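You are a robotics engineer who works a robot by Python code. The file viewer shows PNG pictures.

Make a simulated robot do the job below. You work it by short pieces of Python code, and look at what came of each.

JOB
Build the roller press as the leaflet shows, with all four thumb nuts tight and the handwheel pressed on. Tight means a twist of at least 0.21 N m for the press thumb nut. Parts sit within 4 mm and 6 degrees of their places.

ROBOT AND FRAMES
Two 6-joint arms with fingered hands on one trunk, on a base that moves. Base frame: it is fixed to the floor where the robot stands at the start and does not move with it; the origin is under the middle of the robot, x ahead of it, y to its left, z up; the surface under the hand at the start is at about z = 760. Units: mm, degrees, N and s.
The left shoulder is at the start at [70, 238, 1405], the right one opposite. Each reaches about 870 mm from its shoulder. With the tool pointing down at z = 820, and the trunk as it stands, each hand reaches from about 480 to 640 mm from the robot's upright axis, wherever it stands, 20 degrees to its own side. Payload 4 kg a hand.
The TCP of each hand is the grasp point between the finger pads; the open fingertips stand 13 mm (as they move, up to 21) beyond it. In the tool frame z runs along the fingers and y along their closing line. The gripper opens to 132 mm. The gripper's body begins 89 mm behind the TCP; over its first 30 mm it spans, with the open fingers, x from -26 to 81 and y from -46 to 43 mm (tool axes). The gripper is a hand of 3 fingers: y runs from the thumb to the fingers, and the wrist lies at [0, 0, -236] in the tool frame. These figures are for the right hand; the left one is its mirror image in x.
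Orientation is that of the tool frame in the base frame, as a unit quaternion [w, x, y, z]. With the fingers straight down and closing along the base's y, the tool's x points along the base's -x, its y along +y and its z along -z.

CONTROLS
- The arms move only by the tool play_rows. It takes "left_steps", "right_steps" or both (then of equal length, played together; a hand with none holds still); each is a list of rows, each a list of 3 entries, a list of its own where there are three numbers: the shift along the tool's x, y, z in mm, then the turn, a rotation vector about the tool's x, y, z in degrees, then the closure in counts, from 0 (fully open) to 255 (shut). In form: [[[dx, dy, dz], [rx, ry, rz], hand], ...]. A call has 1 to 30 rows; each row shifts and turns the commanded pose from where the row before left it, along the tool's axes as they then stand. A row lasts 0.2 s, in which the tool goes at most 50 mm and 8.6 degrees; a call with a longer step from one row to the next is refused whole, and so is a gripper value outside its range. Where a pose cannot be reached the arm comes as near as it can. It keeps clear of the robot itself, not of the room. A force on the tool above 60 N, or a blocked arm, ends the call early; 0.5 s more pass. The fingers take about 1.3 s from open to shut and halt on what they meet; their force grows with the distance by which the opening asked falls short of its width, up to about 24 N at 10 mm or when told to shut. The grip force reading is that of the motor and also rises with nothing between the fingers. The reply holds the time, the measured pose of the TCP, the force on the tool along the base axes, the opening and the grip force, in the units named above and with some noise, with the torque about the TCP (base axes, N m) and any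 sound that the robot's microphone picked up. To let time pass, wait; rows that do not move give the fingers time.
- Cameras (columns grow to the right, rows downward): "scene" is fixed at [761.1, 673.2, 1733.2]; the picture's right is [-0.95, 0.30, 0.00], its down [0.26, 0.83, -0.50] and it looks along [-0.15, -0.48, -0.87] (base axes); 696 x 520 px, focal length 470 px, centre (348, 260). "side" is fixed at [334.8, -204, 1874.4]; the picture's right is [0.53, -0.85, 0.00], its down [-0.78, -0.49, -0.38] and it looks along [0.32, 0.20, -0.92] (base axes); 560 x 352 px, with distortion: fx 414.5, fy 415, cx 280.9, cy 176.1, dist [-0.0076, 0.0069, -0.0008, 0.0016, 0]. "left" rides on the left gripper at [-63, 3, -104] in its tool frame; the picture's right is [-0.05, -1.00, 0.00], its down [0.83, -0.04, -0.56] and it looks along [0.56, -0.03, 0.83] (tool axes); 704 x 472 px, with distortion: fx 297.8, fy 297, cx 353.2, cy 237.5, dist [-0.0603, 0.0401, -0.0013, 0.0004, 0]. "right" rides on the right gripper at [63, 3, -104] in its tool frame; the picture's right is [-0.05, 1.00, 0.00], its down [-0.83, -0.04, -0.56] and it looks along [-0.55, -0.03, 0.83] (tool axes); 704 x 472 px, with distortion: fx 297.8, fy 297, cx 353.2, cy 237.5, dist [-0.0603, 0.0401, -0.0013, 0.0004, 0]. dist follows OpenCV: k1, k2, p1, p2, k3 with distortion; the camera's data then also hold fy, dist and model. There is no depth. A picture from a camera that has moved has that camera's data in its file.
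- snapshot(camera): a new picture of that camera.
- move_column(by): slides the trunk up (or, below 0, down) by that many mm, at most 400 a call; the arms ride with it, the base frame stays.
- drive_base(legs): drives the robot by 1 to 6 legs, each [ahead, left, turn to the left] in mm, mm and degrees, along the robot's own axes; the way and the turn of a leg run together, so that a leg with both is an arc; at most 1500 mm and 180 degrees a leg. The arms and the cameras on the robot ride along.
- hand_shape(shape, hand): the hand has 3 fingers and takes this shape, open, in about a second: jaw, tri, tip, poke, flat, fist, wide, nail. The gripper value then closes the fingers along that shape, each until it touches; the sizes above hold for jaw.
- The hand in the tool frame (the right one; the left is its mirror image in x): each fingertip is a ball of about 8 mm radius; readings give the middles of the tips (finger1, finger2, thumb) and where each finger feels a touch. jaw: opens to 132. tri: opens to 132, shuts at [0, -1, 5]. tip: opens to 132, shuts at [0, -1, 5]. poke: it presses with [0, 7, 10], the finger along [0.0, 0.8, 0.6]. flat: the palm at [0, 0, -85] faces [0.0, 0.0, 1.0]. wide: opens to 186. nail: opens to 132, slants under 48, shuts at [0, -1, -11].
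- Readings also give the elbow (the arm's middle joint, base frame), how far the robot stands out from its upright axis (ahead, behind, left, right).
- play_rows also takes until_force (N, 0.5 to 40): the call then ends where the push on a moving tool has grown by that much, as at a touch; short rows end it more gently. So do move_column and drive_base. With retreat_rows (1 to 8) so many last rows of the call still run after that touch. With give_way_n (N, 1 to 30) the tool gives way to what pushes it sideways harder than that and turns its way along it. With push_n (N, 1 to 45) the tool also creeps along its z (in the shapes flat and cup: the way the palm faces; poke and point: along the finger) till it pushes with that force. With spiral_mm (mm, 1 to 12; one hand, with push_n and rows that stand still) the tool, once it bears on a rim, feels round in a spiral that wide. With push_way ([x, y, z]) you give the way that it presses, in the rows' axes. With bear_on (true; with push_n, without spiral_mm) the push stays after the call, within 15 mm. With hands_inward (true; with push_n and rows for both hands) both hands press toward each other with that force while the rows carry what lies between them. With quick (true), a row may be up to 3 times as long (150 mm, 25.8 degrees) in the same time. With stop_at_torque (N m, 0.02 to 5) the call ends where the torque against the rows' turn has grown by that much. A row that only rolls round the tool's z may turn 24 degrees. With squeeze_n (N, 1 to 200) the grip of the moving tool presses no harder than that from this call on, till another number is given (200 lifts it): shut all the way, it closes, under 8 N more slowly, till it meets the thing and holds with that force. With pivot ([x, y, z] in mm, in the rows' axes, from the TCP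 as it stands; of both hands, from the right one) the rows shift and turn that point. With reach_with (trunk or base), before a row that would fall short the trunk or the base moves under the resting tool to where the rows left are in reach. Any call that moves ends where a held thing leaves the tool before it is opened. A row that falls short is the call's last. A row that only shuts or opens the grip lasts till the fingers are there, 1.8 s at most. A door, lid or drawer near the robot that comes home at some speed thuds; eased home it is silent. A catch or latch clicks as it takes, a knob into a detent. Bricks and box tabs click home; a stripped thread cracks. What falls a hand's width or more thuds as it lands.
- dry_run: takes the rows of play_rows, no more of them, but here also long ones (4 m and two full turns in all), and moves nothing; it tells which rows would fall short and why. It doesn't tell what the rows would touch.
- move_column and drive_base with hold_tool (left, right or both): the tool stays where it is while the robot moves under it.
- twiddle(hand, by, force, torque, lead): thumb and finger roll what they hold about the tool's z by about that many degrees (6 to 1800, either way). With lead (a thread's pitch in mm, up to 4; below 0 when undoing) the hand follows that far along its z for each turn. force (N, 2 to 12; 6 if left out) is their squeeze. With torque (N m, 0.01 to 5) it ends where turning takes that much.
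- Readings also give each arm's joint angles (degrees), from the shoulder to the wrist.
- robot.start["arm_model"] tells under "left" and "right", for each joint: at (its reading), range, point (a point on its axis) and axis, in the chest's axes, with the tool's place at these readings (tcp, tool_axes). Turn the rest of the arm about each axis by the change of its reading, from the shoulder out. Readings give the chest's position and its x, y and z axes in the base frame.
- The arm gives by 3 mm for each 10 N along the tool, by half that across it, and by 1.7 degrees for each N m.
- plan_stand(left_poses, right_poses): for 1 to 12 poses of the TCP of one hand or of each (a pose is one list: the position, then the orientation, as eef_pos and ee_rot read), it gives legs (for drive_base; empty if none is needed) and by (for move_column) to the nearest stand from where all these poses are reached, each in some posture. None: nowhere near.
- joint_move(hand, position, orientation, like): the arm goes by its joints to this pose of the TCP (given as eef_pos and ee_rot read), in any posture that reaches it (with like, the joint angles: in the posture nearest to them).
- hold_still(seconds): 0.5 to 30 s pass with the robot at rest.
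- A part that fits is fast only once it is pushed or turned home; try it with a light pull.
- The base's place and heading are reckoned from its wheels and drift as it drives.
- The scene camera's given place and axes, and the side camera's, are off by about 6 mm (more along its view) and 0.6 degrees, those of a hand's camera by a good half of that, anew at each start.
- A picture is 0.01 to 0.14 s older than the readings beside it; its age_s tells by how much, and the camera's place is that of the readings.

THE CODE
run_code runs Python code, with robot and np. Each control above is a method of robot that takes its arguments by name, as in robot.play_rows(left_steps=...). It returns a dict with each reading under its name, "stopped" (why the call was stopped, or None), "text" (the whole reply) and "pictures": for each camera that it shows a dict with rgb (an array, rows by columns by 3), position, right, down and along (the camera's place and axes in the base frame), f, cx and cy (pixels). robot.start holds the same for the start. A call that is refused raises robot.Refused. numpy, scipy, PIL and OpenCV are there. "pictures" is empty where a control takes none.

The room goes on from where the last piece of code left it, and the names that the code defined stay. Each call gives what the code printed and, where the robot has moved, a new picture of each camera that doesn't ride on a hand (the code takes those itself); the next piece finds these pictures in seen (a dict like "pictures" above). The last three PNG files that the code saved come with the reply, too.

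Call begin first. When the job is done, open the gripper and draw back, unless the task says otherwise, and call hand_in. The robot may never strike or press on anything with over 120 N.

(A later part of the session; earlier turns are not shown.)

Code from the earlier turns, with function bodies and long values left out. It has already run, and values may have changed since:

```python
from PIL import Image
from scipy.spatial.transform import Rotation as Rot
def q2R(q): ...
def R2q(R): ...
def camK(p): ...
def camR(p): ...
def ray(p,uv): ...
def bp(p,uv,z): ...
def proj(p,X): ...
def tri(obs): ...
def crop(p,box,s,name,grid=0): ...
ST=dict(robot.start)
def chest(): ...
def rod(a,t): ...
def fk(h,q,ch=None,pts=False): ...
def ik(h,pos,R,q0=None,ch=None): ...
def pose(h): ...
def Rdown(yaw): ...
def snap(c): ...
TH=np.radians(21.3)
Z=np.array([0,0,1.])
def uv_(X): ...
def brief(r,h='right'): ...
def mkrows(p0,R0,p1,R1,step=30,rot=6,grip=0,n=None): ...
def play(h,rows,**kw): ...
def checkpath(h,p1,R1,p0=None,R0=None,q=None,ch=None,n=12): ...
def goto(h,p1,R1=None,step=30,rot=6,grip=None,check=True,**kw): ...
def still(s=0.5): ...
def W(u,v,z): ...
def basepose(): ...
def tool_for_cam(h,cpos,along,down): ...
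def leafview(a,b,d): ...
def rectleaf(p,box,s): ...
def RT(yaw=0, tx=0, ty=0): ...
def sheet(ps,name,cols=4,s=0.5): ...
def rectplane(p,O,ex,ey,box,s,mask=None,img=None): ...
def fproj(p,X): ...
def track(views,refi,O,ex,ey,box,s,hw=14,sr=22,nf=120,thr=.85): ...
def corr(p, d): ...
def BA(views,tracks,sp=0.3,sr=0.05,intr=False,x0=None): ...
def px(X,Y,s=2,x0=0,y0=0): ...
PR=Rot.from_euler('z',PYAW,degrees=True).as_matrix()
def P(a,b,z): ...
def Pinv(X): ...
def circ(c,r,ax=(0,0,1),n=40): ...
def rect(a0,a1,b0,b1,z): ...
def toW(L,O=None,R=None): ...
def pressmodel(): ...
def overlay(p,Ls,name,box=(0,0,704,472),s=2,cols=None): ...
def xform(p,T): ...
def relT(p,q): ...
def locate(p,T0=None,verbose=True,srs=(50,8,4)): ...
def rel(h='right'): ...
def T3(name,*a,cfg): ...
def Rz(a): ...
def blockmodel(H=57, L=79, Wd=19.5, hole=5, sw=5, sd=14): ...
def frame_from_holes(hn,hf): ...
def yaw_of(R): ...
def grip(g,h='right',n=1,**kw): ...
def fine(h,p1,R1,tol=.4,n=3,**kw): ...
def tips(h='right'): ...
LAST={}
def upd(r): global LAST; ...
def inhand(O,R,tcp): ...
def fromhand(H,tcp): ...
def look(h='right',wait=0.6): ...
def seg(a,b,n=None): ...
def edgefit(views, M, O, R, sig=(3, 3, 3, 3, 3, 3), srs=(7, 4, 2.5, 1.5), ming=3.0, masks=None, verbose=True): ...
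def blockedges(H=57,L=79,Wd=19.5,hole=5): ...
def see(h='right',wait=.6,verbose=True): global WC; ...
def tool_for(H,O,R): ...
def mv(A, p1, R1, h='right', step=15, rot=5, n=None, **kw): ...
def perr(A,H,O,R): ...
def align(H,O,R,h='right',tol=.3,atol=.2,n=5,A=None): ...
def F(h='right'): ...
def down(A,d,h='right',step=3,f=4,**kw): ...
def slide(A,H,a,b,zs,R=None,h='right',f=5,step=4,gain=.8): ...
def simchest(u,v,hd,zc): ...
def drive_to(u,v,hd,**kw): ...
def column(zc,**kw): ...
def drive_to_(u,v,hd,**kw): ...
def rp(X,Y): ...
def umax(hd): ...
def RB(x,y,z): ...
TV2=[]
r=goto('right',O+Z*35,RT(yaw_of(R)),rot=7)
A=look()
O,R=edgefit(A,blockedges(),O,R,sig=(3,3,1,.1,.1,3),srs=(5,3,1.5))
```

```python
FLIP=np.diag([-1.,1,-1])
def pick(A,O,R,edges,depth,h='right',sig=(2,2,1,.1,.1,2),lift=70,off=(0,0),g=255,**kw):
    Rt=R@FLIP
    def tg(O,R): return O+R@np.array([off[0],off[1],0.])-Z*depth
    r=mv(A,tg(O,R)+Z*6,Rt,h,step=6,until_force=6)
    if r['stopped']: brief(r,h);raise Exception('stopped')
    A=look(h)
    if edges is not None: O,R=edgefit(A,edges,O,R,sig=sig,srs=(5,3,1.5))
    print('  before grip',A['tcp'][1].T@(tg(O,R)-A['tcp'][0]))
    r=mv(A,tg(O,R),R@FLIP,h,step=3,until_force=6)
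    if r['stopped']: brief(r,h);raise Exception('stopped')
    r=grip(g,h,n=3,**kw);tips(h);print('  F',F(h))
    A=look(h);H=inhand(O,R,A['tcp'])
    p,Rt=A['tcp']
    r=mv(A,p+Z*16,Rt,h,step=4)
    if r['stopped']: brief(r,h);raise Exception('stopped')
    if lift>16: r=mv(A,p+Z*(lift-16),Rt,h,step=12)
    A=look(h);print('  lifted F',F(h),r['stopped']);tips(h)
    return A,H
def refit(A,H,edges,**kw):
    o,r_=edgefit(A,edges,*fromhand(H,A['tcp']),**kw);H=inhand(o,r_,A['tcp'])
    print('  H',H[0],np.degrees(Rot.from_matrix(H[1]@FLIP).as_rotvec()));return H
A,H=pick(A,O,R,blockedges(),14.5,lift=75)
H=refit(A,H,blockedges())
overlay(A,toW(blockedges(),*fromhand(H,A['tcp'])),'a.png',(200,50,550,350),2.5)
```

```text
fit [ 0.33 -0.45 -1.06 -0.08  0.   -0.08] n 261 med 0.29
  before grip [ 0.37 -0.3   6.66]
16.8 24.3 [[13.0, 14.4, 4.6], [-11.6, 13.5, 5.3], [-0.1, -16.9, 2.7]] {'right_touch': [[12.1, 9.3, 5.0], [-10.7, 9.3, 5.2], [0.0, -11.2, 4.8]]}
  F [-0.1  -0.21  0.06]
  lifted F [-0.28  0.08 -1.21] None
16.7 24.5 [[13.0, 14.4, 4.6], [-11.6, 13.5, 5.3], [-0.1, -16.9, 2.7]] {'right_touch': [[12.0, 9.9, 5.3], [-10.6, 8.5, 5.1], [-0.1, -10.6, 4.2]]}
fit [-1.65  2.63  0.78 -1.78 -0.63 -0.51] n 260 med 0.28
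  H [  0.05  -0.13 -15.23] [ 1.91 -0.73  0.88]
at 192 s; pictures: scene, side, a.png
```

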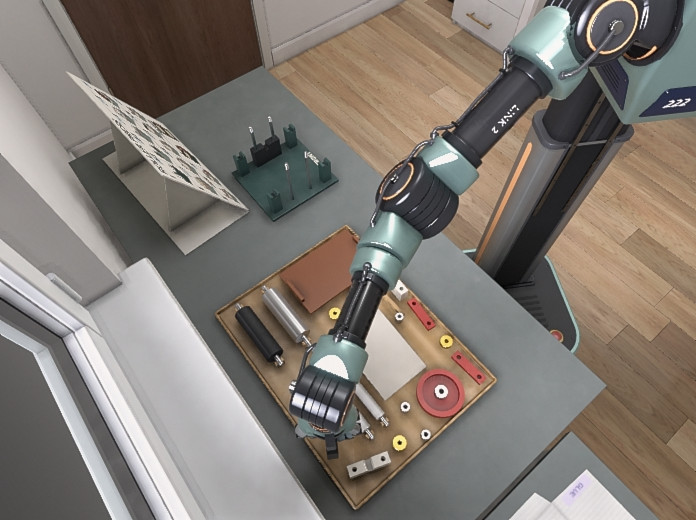

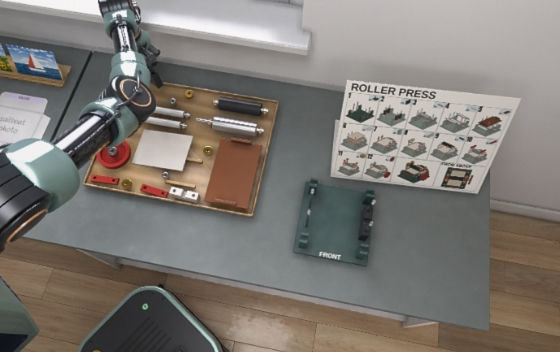

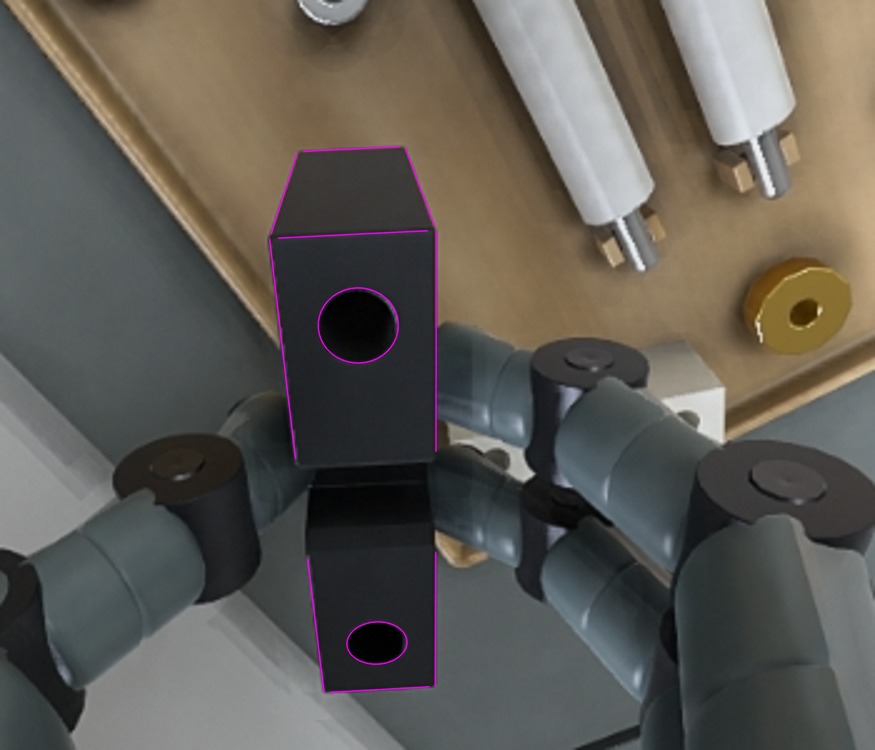

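```python
ZP=1470
def to_press(yaw=0,u=98,v=-19,zmin=990):
    p,Rt=pose('right');zc=ST['chest position'][2]
    z=max(p[2],zmin-(ZP-zc))
    if z>p[2]+2: goto('right',[p[0],p[1],z],Rt,step=20)
    b,t=basepose()
    R2=Rdown(t+yaw) if yaw is not None else Rt
    r=goto('right',RB(480,-385,z),R2,step=25,rot=7)
    if r['stopped']: raise Exception(r['stopped'])
    column(ZP)
    drive_to_(u,v,0)
    brief(LAST)
to_press()
r=goto('right',P(0,77,215),RT(0))
A=see();H=refit(A,H,blockedges())
A=align(H,P(0,77,134.8+57+4),PR,A=A,tol=.45,atol=.3)
overlay(A,pressmodel()+toW(blockedges(),*fromhand(H,A['tcp'])),'a.png',(0,0,704,400),1.6)
```

```text
base [ 97.4  -22.73   0.  ] -0.8 None
t=201.4 stop=None p=[ 688.9 -174.6  994.9] uvz=[ 578.42 -412.92  994.9 ] F=[0.7, 0.0, -0.6] T=[-0.05, -0.04, 0.01] w=16.2 g=23.7
   right_touch [[12.0, 8.4, 3.4], [-11.2, 8.3, 5.6], [-0.1, -12.1, 4.7]]
locate n 99 med 0.05 shift at tcp [-0.33 -2.51 -0.32] rot [-0.07  0.03 -0.06]
fit [ 0.9  -0.79 -0.11  0.7   1.73  0.68] n 263 med 0.25
  H [ -0.84  -0.94 -15.16] [1.2  1.01 0.22]
  err [ 0.42 -1.01 34.68] [-1.39  0.93 -0.54]
  err [-0.6   0.26  1.08] [-0.   -0.02 -0.08]
  err [ 0.01  0.08 -0.53] [-0.   -0.02 -0.07]
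at 207 s; pictures: scene, side, a.png
```

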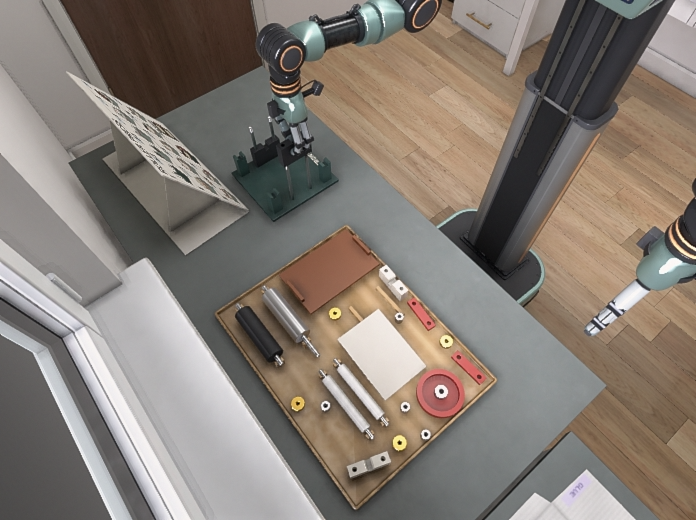

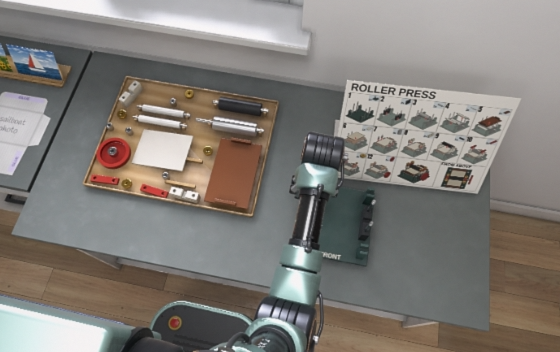

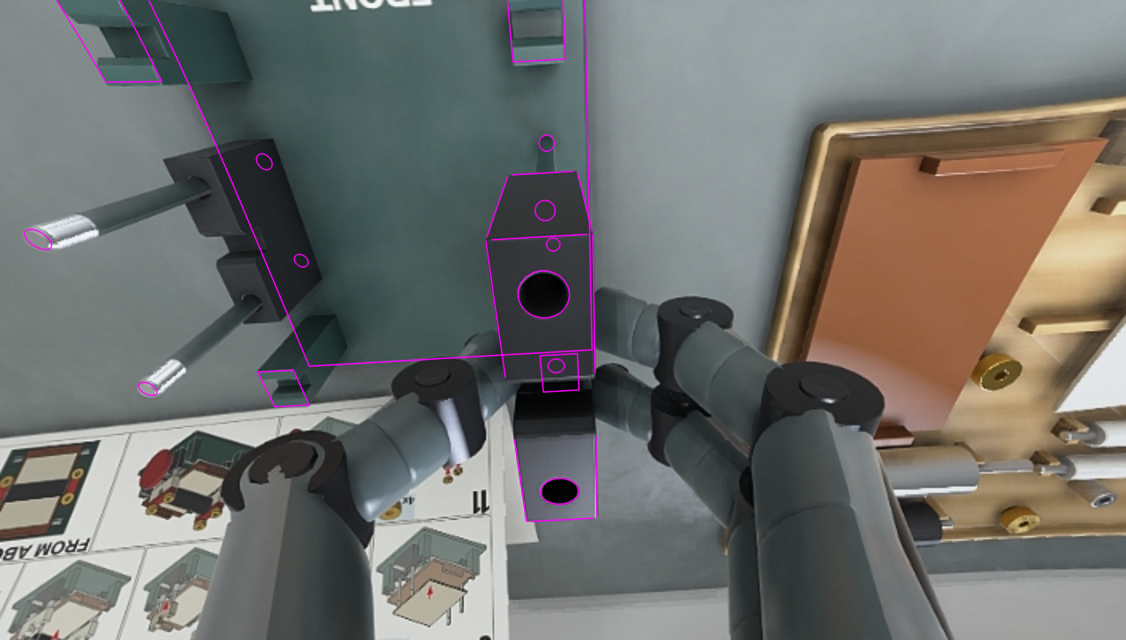

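```python
H=refit(A,H,blockedges())
A=slide(A,H,0,77,[185],step=2,f=4)
if not LAST.get('stopped'):
    A=slide(A,H,0,77,[160,125,90,66,58.3])
overlay(A,pressmodel()+toW(blockedges(),*fromhand(H,A['tcp'])),'a.png',(0,0,704,472),1.3)
```

```text
fit [-0.01  0.02  0.05  0.    0.04  0.02] n 261 med 0.25
  H [ -0.83  -0.92 -15.21] [1.2  1.05 0.2 ]
z 185 None F [ 0.07 -0.12 -1.09] err [-0.18  0.29  0.38] [-0.    0.05 -0.03]
z 160 stopped in row 4 (right hand): the force on the tool changed by as much as was asked; the commanded pose now lies on the row's line, as far along as the tool got F [-0.04  0.08 -0.98] err [ 0.72 -0.92 17.01] [ 0.01  0.06 -0.03]
at 211 s; pictures: scene, side, a.png
```

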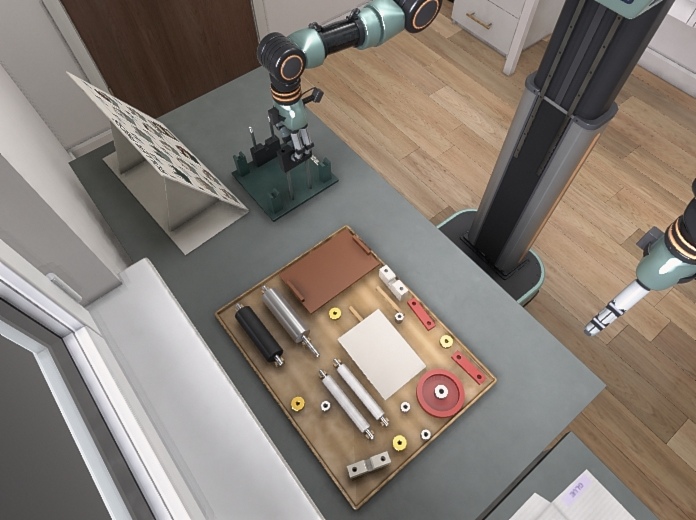

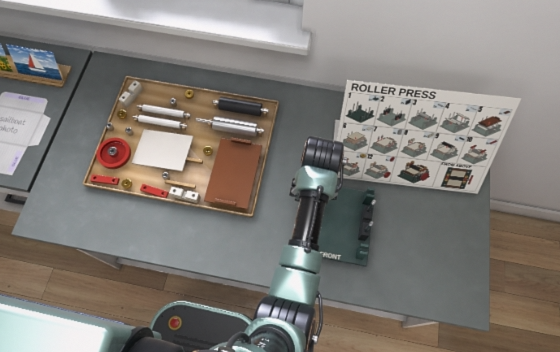

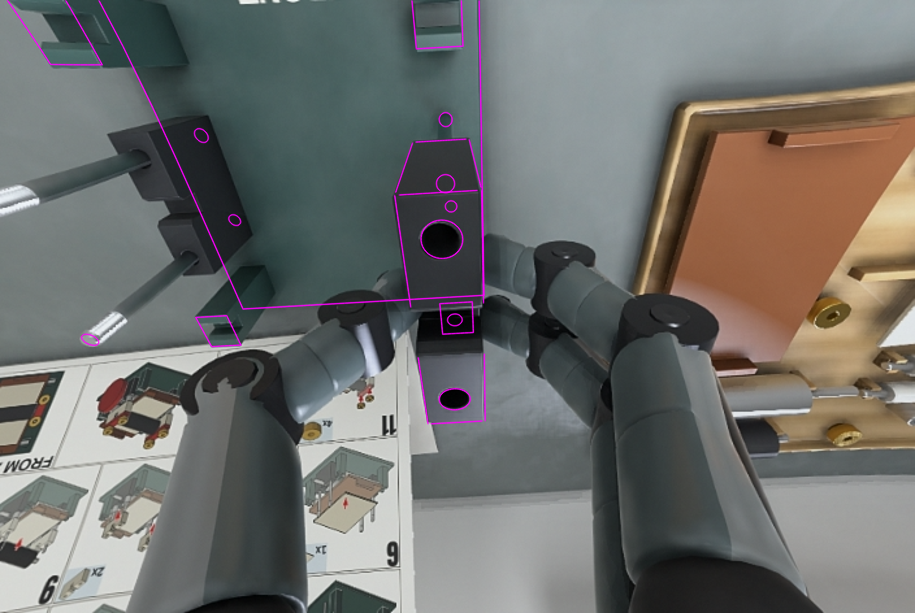

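```python
H=refit(A,H,blockedges())
A=slide(A,H,0,77,[178,168],step=2,f=5)
if not LAST.get('stopped'):
    A=slide(A,H,0,77,[150,120,90,66,58.3],step=4,f=6)
overlay(A,pressmodel()+toW(blockedges(),*fromhand(H,A['tcp'])),'a.png',(0,0,704,472),1.3)
```

```text
fit [ 0.19 -0.38 -0.03  0.67  0.64  0.18] n 255 med 0.27
  H [ -1.02  -1.3  -15.19] [0.52 1.69 0.03]
z 178 None F [-0.31  0.01 -0.83] err [0.53 0.73 0.03] [ 0.02 -0.03  0.15]
z 168 stopped in row 4 (right hand): the force on the tool changed by as much as was asked; the commanded pose now lies on the row's line, as far along as the tool got F [-1.49 -0.12  0.1 ] err [0.52 1.01 9.61] [-0.01 -0.    0.13]
z 150 None F [-0.16  0.03 -1.33] err [-0.8   0.6   1.15] [-0.02  0.08 -0.35]
z 120 None F [-1.45  0.28 -1.1 ] err [ 0.61 -0.61 -1.23] [-0.04  0.19  0.14]
z 90 None F [-0.64  0.47 -1.04] err [-0.06 -0.8   0.24] [ 0.01 -0.41  0.15]
z 66 None F [-0.51 -0.04 -0.99] err [ 0.13  0.42 -1.12] [ 0.09 -0.05 -0.1 ]
z 58.3 None F [-0.09 -0.25 -1.32] err [-0.01  0.57 -0.08] [ 0.05 -0.06 -0.1 ]
at 226 s; pictures: scene, side, a.png
```

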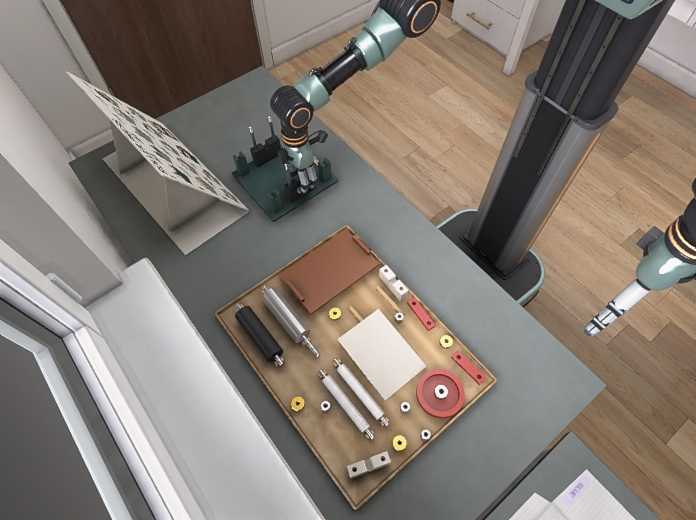

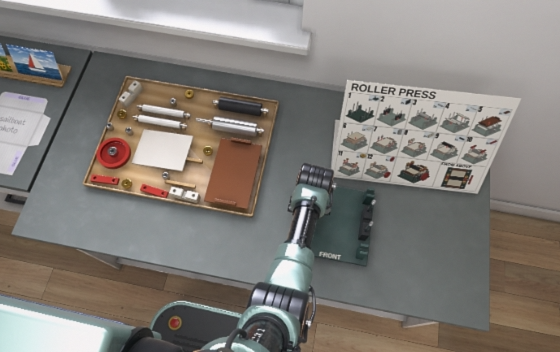

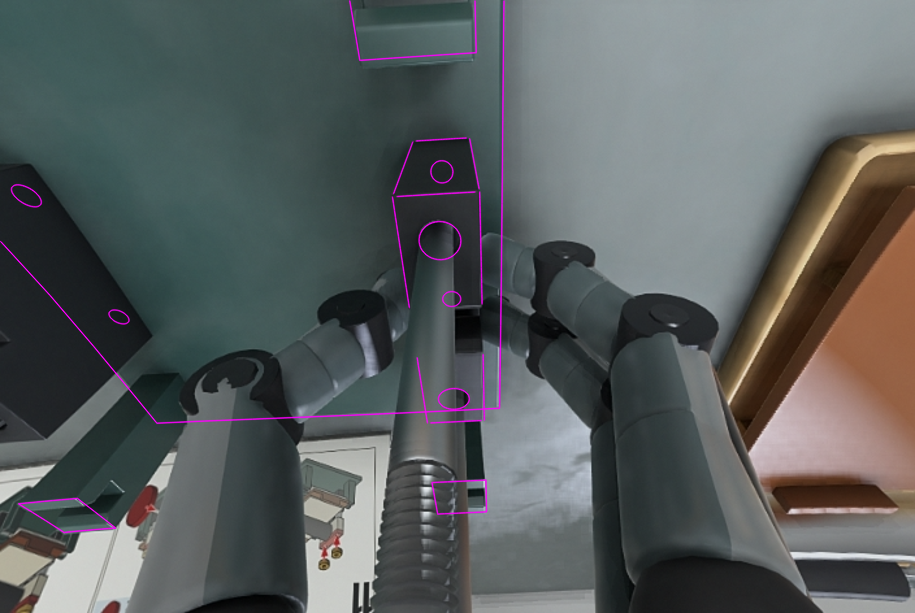

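```python
STOP=None
def slide(A,H,a,b,zs,R=None,h='right',f=5,step=4,gain=.8):
    global STOP
    R=PR if R is None else R
    for z in zs:
        o,r_=fromhand(H,A['tcp']);c=Pinv(o)
        t=np.array([c[0]+gain*(a-c[0]),c[1]+gain*(b-c[1]),z])
        r=mv(A,*tool_for(H,P(*t),R),h,step=step,until_force=f);STOP=r['stopped'];f0=np.array(r[h+'_wrist_force'])@PR
        A=see(h,verbose=False);print('z',z,('STOP '+str(f0)) if STOP else '','F',F(h),'err',*perr(A,H,P(a,b,z),R))
        if STOP: break
    return A
r=grip(175,n=2)
r=mv(A,A['tcp'][0]+Z*150,A['tcp'][1],step=15);brief(r)
r=goto('right',P(-10,0,205),RT(0))
A=see()
overlay(A,pressmodel()+toW(blockmodel(),P(0,-77,57),PR)+toW(blockmodel(),P(0,77,57),PR),'a.png',(130,0,600,300),2.2)
crop(TV2[0],(0,0,620,260),2.4,'b.png',20)
```

```text
t=230.0 stop=None p=[658.  -78.9 966. ] uvz=[ 584.39 -312.53  966.  ] F=[0.3, 0.5, 0.4] T=[0.01, 0.02, -0.02] w=40.9 g=0.0
locate n 113 med 0.05 shift at tcp [ 0.07 -2.07  0.17] rot [ 0.   -0.09 -0.03]
at 232 s; pictures: scene, side, a.png, b.png
```

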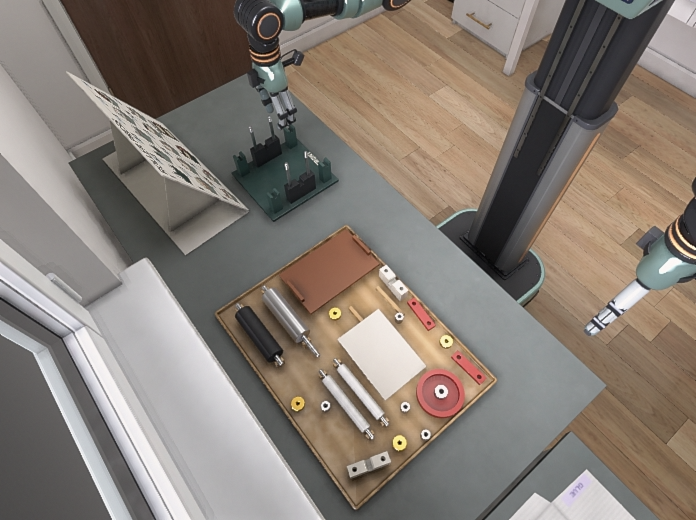

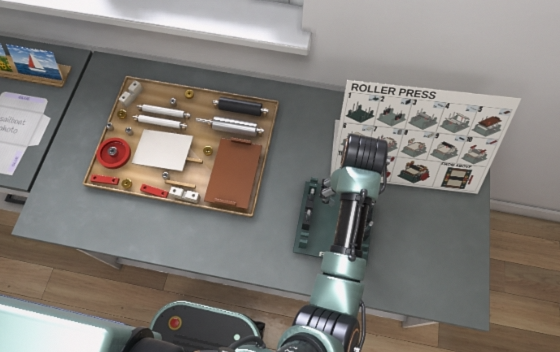

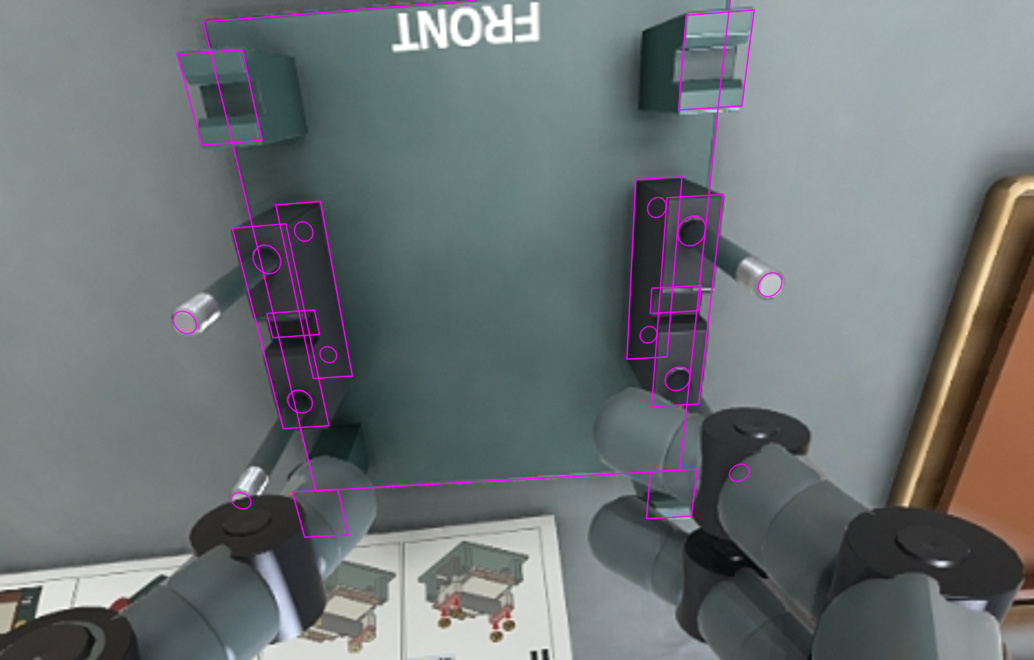

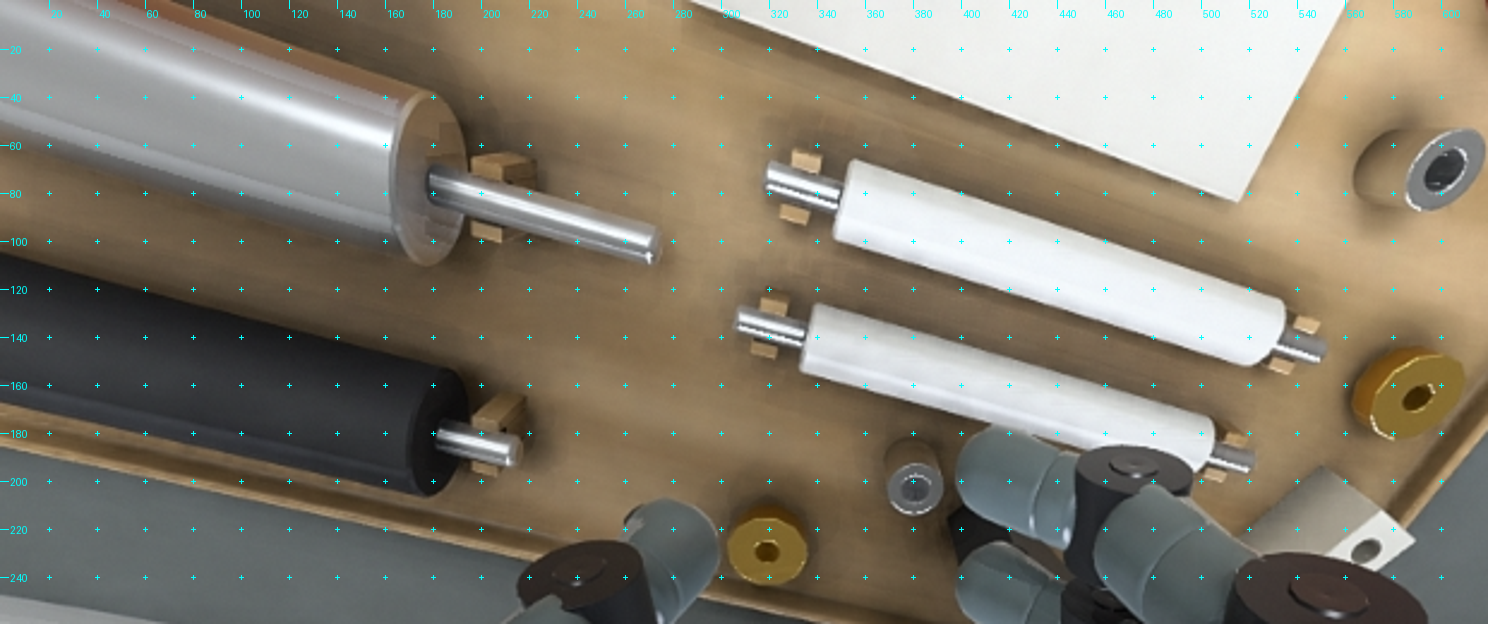

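```python
def to_tray(u,v,hd,zc,z=900,yaw=None):
    # from the press: hand up and in, turn, slide, lower
    p,Rt=pose('right');b,t=basepose()
    if abs(t-np.degrees(TH))<10:
        r=goto('right',RB(480,-385,max(p[2],965)),Rt if yaw is None else Rdown(t+yaw-hd),step=25,rot=8)
        if r['stopped']: raise Exception(r['stopped'])
    drive_to_(u,v,hd)
    p,Rt=pose('right');d=zc-ST['chest position'][2]
    if p[2]+d<z-3:
        # let the trunk sink, keeping the hand at z
        d1=min(0,z-p[2])
        if d1<-3: upd(robot.move_column(by=float(d1)))
        column(zc,hold_tool='right')
    else: column(zc)
    brief(LAST);print(ST['right_joint angles'])
to_tray(98,-80,52,1370,z=890,yaw=60)
TV3=[]
for u,v,z,y in [(760,-60,880,30),(808,-70,870,90),(790,-100,870,60)]:
    r=goto('right',W(u,v,z),RT(y),rot=7)
    if r['stopped']: brief(r);break
    TV3.append(look());print(ST['right_joint angles'])
crop(TV3[0],(0,0,704,330),2,'a.png',20);crop(TV3[1],(100,0,650,400),2,'b.png',20);crop(TV3[2],(100,0,650,400),2,'c.png',20)
```

```text
base [ 95.95 -82.06   0.  ] 54.2 None
t=238.9 stop=None p=[616.2 326.1 890.4] uvz=[692.56  79.99 890.4 ] F=[0.6, 0.3, 0.8] T=[0.01, 0.0, 0.0] w=40.9 g=0.0
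[12.5, 24.6, 0.0, 89.0, 24.4, -101.5, -97.9]
[-2.3, 50.0, 0.0, 86.2, 50.0, -85.3, -69.0]
[7.1, 47.3, 0.0, 71.2, 47.5, -84.4, -139.4]
[-3.2, 53.7, 0.0, 78.5, 54.5, -79.8, -105.6]
at 246 s; pictures: scene, side, a.png, b.png, c.png
```

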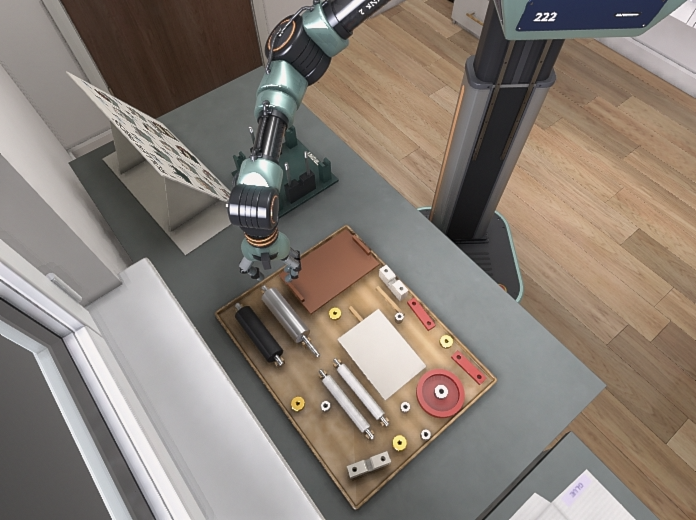

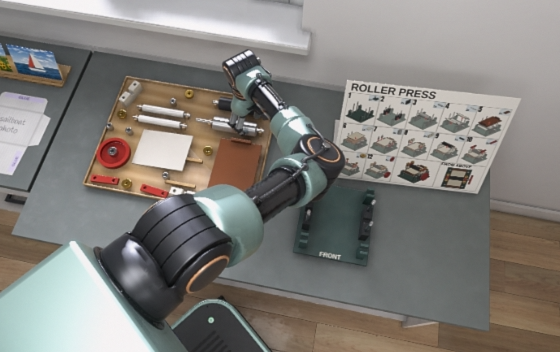

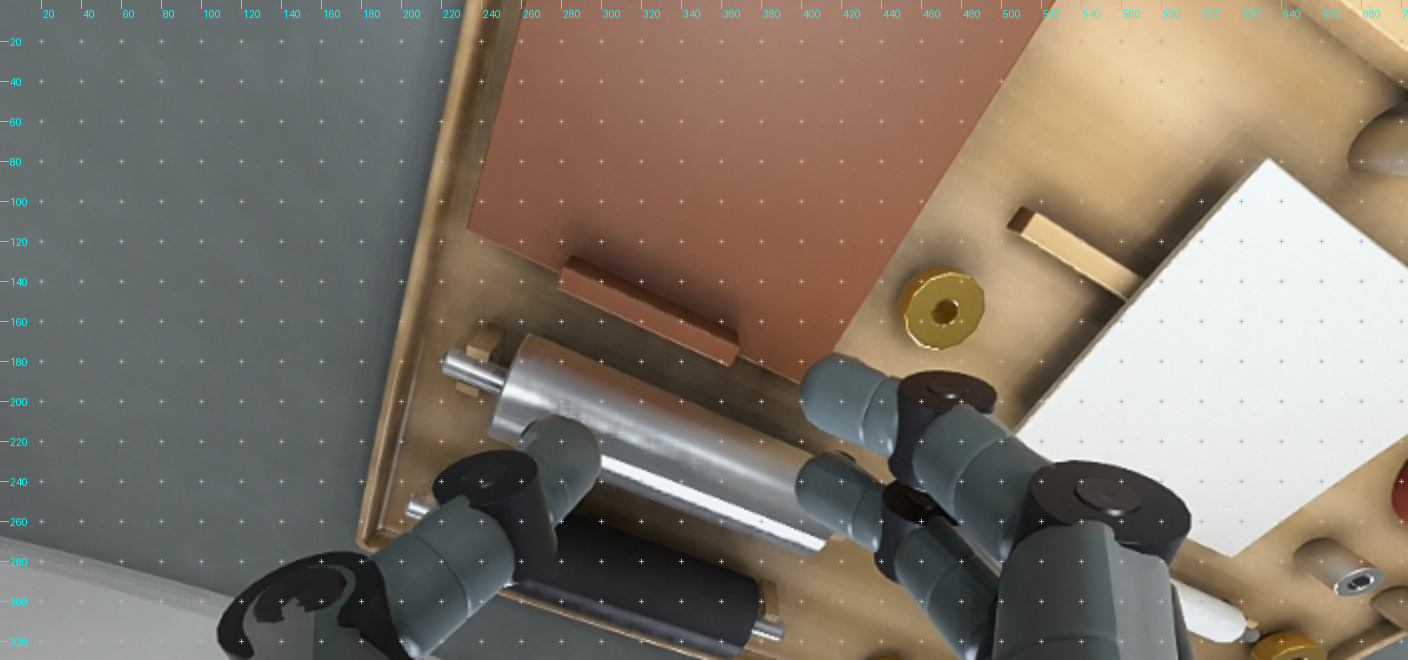

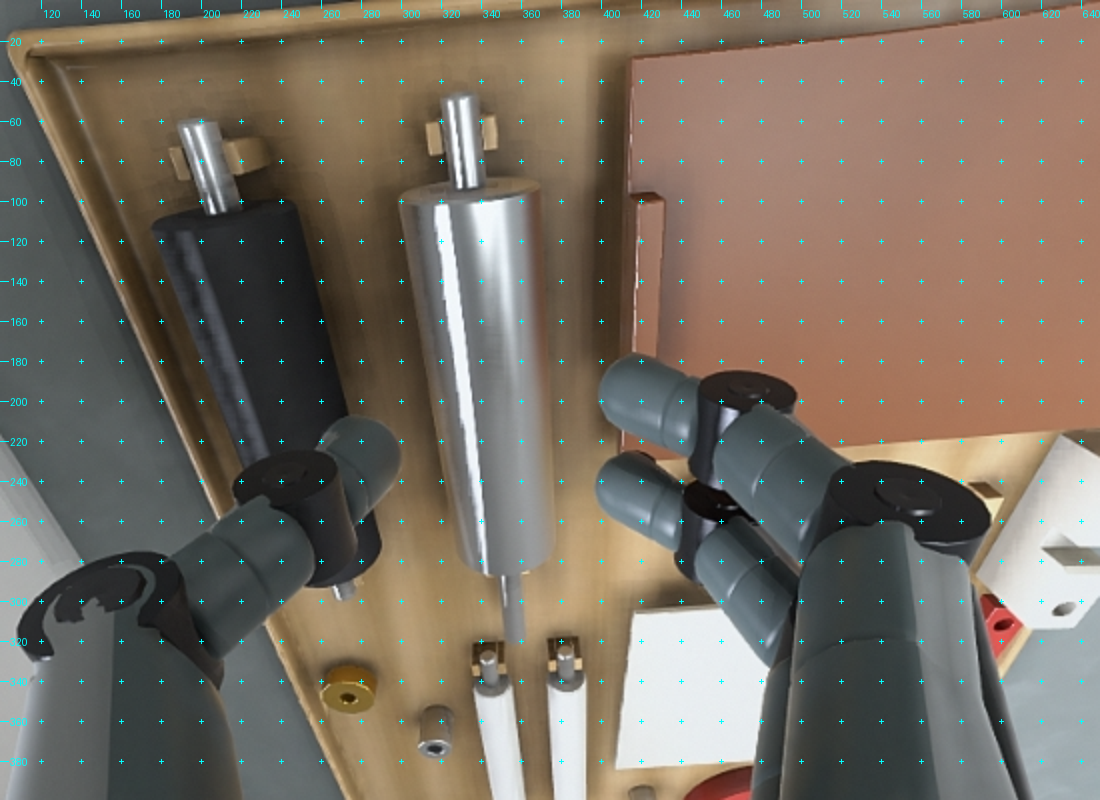

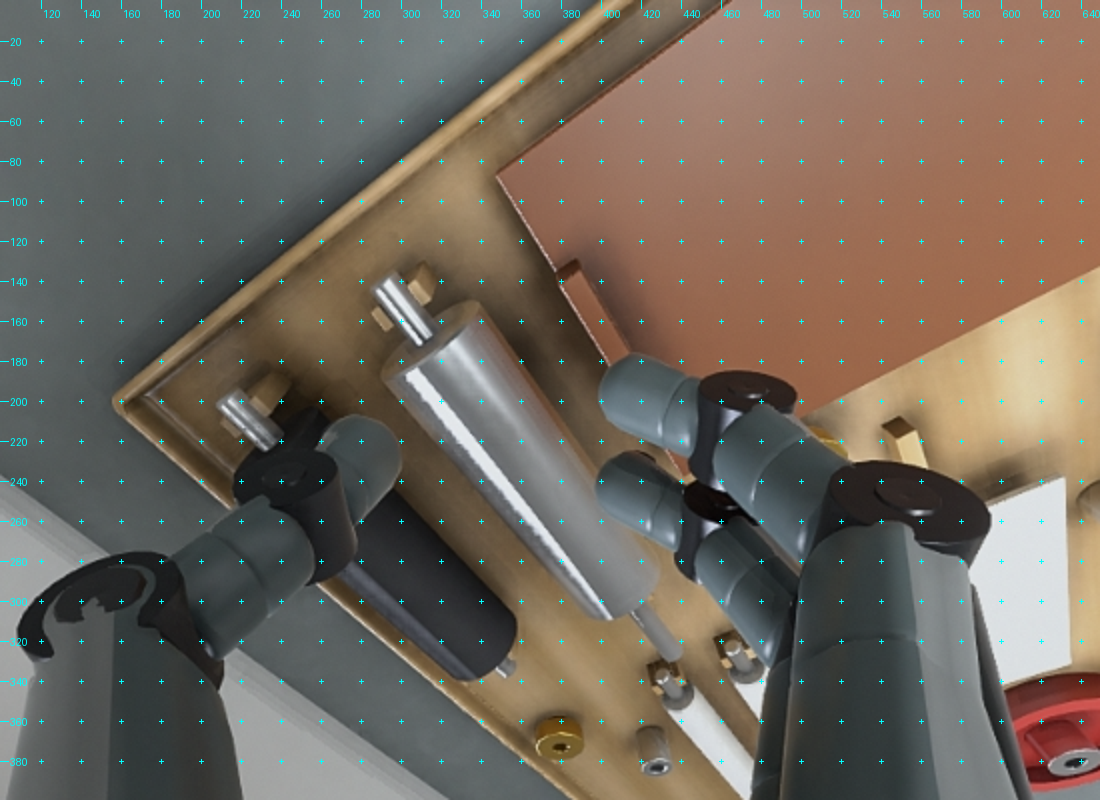

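```python
cfg=[(TV3[0],2,0,0),(TV3[1],2,100,0),(TV3[2],2,100,0)]
e1=T3('short end',(447,361),(459,97),(382,282),cfg=cfg)
e2=T3('long end',None,(515,638),(675,656),cfg=cfg)
T3('black end',(409,506),(197,123),(228,400),cfg=cfg)
bFR=T3('bed FR',(467,229),(630,59),(496,177),cfg=cfg)
T3('handle R outer top',(556,288),(634,202),(556,281),cfg=cfg)
T3('handle R inner top',(564,268),(665,200),(580,271),cfg=cfg)
print(uv_(bp(TV3[0],px(729,366),798)))
def cylsil(x0,x1,r,o,R,v,trim=1.5):
    c=R.T@(v['position']-o);d=np.hypot(c[1],c[2]);a=np.arctan2(c[2],c[1]);b=np.arccos(min(r/d,1))
    return [seg((x0+trim,r*np.cos(a+s*b),r*np.sin(a+s*b)),(x1-trim,r*np.cos(a+s*b),r*np.sin(a+s*b))) for s in(1,-1)],c,a,b
def arc(x,r,a0,a1,n=24):
    t=np.linspace(a0,a1,n);return np.c_[np.full(n,x),r*np.cos(t),r*np.sin(t)]
def roller(r,hl,e0,e1,ra=4):
    def M(o,R,v):
        L,c,a,b=cylsil(-hl,hl,r,o,R,v)
        for s in(-1,1):
            if s*c[0]>hl: L.append(arc(s*hl,r,a+b,a+2*np.pi-b))
            L.append(arc(s*hl,r,a-b,a+b))
        for s,e in((-1,e0),(1,e1)):
            hid=max(0,(hl-s*c[0])*(r)/np.hypot(c[1],c[2])*1.15)+1
            if e-hl-hid>4:
                l,c,a2,b2=cylsil(*sorted((s*(hl+hid),s*e)),ra,o,R,v);L+=l
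            if e-hl-hid>0: L.append(arc(s*e,ra,a-1,a+1,8))
        return L
    return M
def frame_x(a,b):
    x=(b-a)/np.linalg.norm(b-a);y=np.cross(Z,x);y/=np.linalg.norm(y);return np.array([x,y,np.cross(x,y)]).T
R=frame_x(e1,e2);O=e1+R[:,0]*87;print(np.linalg.norm(e2-e1))
DRV=roller(19,65,87,121)
ims=[overlay(v,toW(DRV(O,R,v),O,R),None,(190,30,470,340),2.5) for v in TV3[1:]];Image.fromarray(np.hstack(ims)).save('a.png')
```

```text
short end [ 812.48 -131.63  790.01] [0.48, 1.29, 1.34]
long end [808.24  77.48 789.34] [0.18, 0.18]
black end [ 881.19 -129.98  791.75] [0.3, 0.75, 0.68]
bed FR [ 767.68 -137.33  786.66] [0.28, 0.96, 0.69]
handle R outer top [ 767.5  -105.33  799.11] [0.86, 1.65, 1.99]
handle R inner top [ 759.93 -105.21  801.57] [1.07, 1.0, 1.36]
[766.83 -44.94 798.  ]
209.1540414517727
at 246 s; pictures: a.png
```

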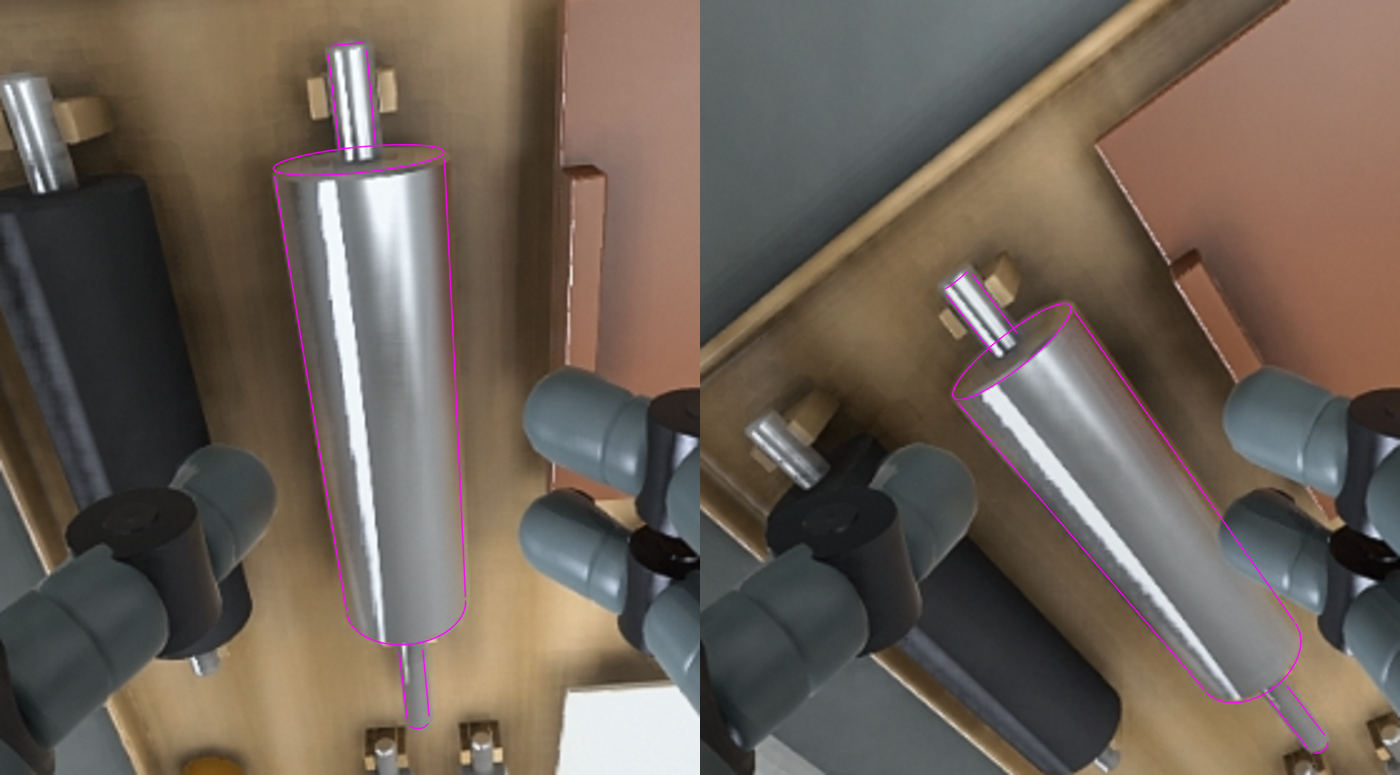

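```python
A=TV3[1]
def bptool(A,uv,x):
    o,d=ray(A,uv);p,Rt=A['tcp'];o=Rt.T@(o-p);d=Rt.T@d;return o+d*(x-o[0])/d[0]
print(ST['right_fingertips'])
print('thumb j3',bptool(A,(242,240),10),'j2',bptool(A,(147,298),13))
print('finger j3',bptool(A,(474,195),22),'j2',bptool(A,(553,248),23))
p,Rt=A['tcp']
def ballc(c,r,v): 
    d=c-v['position'];return circ(c,r,d/np.linalg.norm(d))
Ls=[ballc(p+Rt@np.array(t),8,A) for t in ST['right_fingertips']]
overlay(A,Ls,'a.png',(100,150,620,340),2.6)
O,R=edgefit(TV3[1:],DRV,O,R,sig=(2,2,2,.01,.3,2),srs=(3,2,1.5),masks=None);print(uv_(O),yaw_of(R))
```

```text
[[11.7, 28.8, 5.1], [-12.5, 28.8, 4.0], [-0.6, -30.1, 4.2]]
thumb j3 [ 10.   -35.27 -18.78] j2 [ 13.   -50.29 -48.4 ]
finger j3 [ 22.    41.37 -17.51] j2 [ 23.    48.79 -48.21]
fit [ 0.98 -0.51 -3.03  0.   -0.66  0.68] n 408 med 0.56
[811.21 -43.67 786.7 ] 91.84507180433334
at 246 s; pictures: a.png
```

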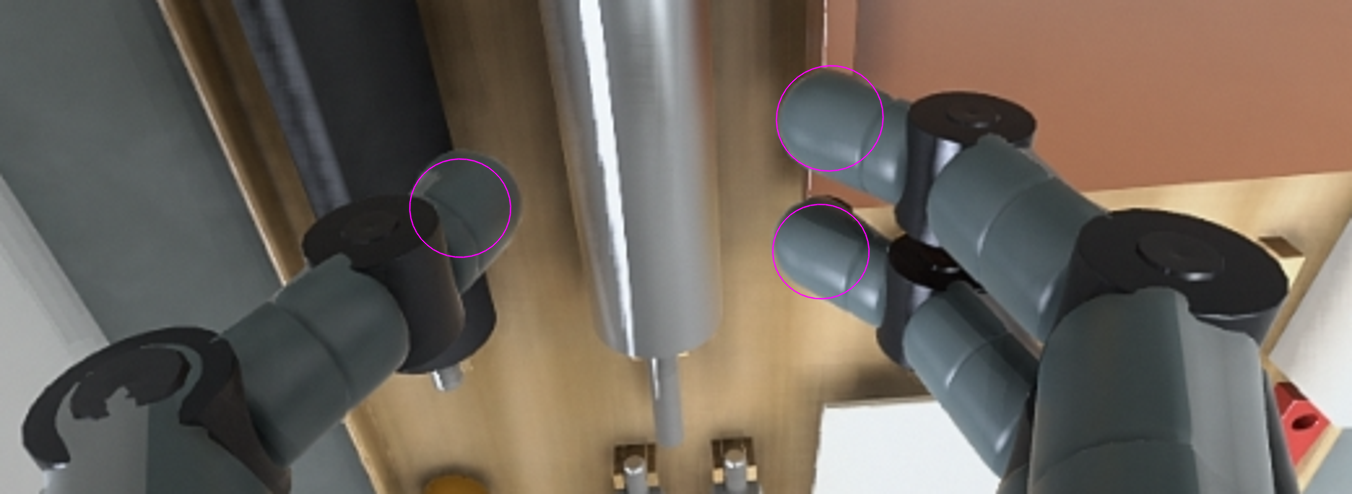

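```python
for hd,v in [(20,-150),(25,-100),(30,-100),(25,-200)]:
    for z in (820,980): print(hd,v,z,ik('right',P(0,-10,z-773),RT(90),[10,20,0,80,20,-90,-150],simchest(98,v,hd,1470)))
R=frame_x(e1,e2);O=e1+R[:,0]*87
# part frame with x toward the short end, so that the usual grasp has the camera on the long-axle side
R=R@Rz(180);DRV=roller(19,65,121,87)
r=grip(168,n=2)
r=goto('right',O-R[:,0]*11+Z*50,RT(0),rot=8);r=goto('right',O-R[:,0]*11+Z*50,R@FLIP,rot=8);brief(r);print(ST['right_joint angles'])
A=look()
overlay(A,toW(DRV(O,R,A),O,R),'a.png',(100,0,650,400),2)
```

```text
20 -150 820 (array([  -3.99,   22.66,    0.  ,   76.14,   23.55,  -73.4 , -165.5 ]), 0.002665780002617143, 6.501189816991655)
20 -150 980 (array([  -9.85,   39.42,    0.  ,  106.89,   38.75,  -93.46, -149.36]), 0.002665780002607846, 21.54491012724138)
25 -100 820 (array([ -12.9 ,   34.49,    0.  ,   76.41,   37.03,  -66.2 , -163.32]), 0.0026657800026054176, 8.68335687009261)
25 -100 980 (array([ -31.3 ,   69.34,    0.  ,  107.14,   61.07,  -66.12, -137.4 ]), 0.002665780002572841, 34.598378087691884)
30 -100 820 (array([ -20.55,   39.93,    0.  ,   78.34,   43.42,  -60.86, -158.49]), 0.002665780002626284, 13.514663171917022)
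30 -100 980 (array([ -50.81,   90.  ,    0.  ,  106.3 ,   71.28,  -43.66, -125.36]), 15.817792707058866, 15.18716508256562)
25 -200 820 (array([  -7.29,   21.73,    0.  ,   80.27,   22.39,  -73.84, -158.71]), 0.0026657800025863963, 13.29245065323559)
25 -200 980 (array([ -12.89,   39.01,    0.  ,  110.74,   37.88,  -93.58, -142.1 ]), 0.002665780002601652, 21.41849653415312)
t=251.9 stop=None p=[768.1 263.9 840.1] uvz=[811.49 -33.14 840.1 ] F=[-0.3, 0.4, -0.4] T=[0.01, 0.02, 0.0] w=44.1 g=0.1
[15.3, 39.0, 0.0, 62.3, 37.6, -83.5, 35.8]
at 253 s; pictures: scene, side, a.png
```

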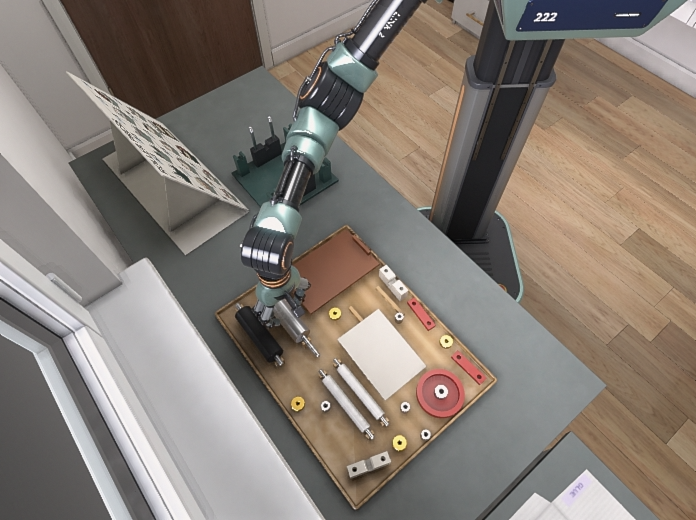

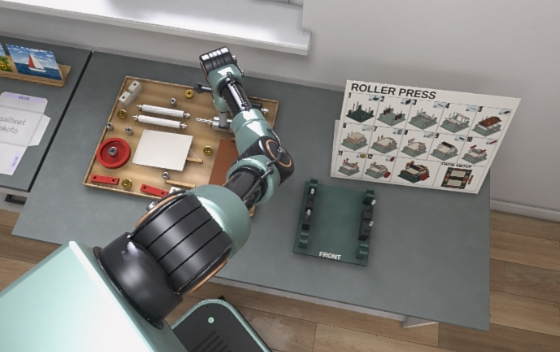

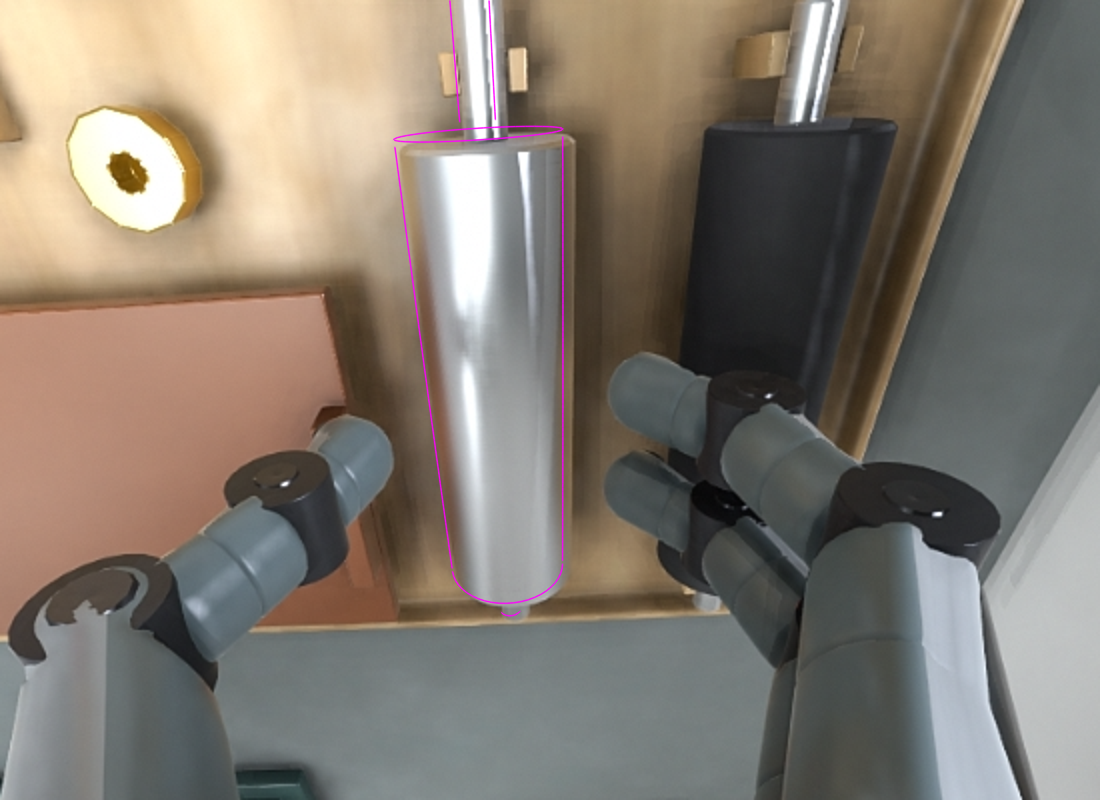

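```python
a_=bp(A,px(486,141,2,100),790.3);b_=bp(A,px(516,611,2,100),790.3);print(uv_(a_),uv_(b_),np.linalg.norm(a_-b_))
R=frame_x(a_,b_);O=a_+R[:,0]*65;print(uv_(O),yaw_of(R))
r=mv(A,O-R[:,0]*11+Z*22,R@FLIP,step=6,until_force=5);brief(r)
A=look();print(A['tcp'][1].T@(O-A['tcp'][0]))
overlay(A,toW(DRV(O,R,A),O,R),'a.png',(100,0,650,400),2)
```

```text
[811.07  18.81 790.3 ] [ 814.53 -133.18  790.3 ] 152.02456429397452
[812.55 -46.18 790.3 ] -88.69540751225827
t=254.3 stop=None p=[768.6 264.  810.2] uvz=[812.   -33.23 810.2 ] F=[-0.3, 0.5, 0.1] T=[-0.03, -0.03, 0.01] w=44.1 g=0.0
[-13.11   0.01  20.98]
at 255 s; pictures: scene, side, a.png
```

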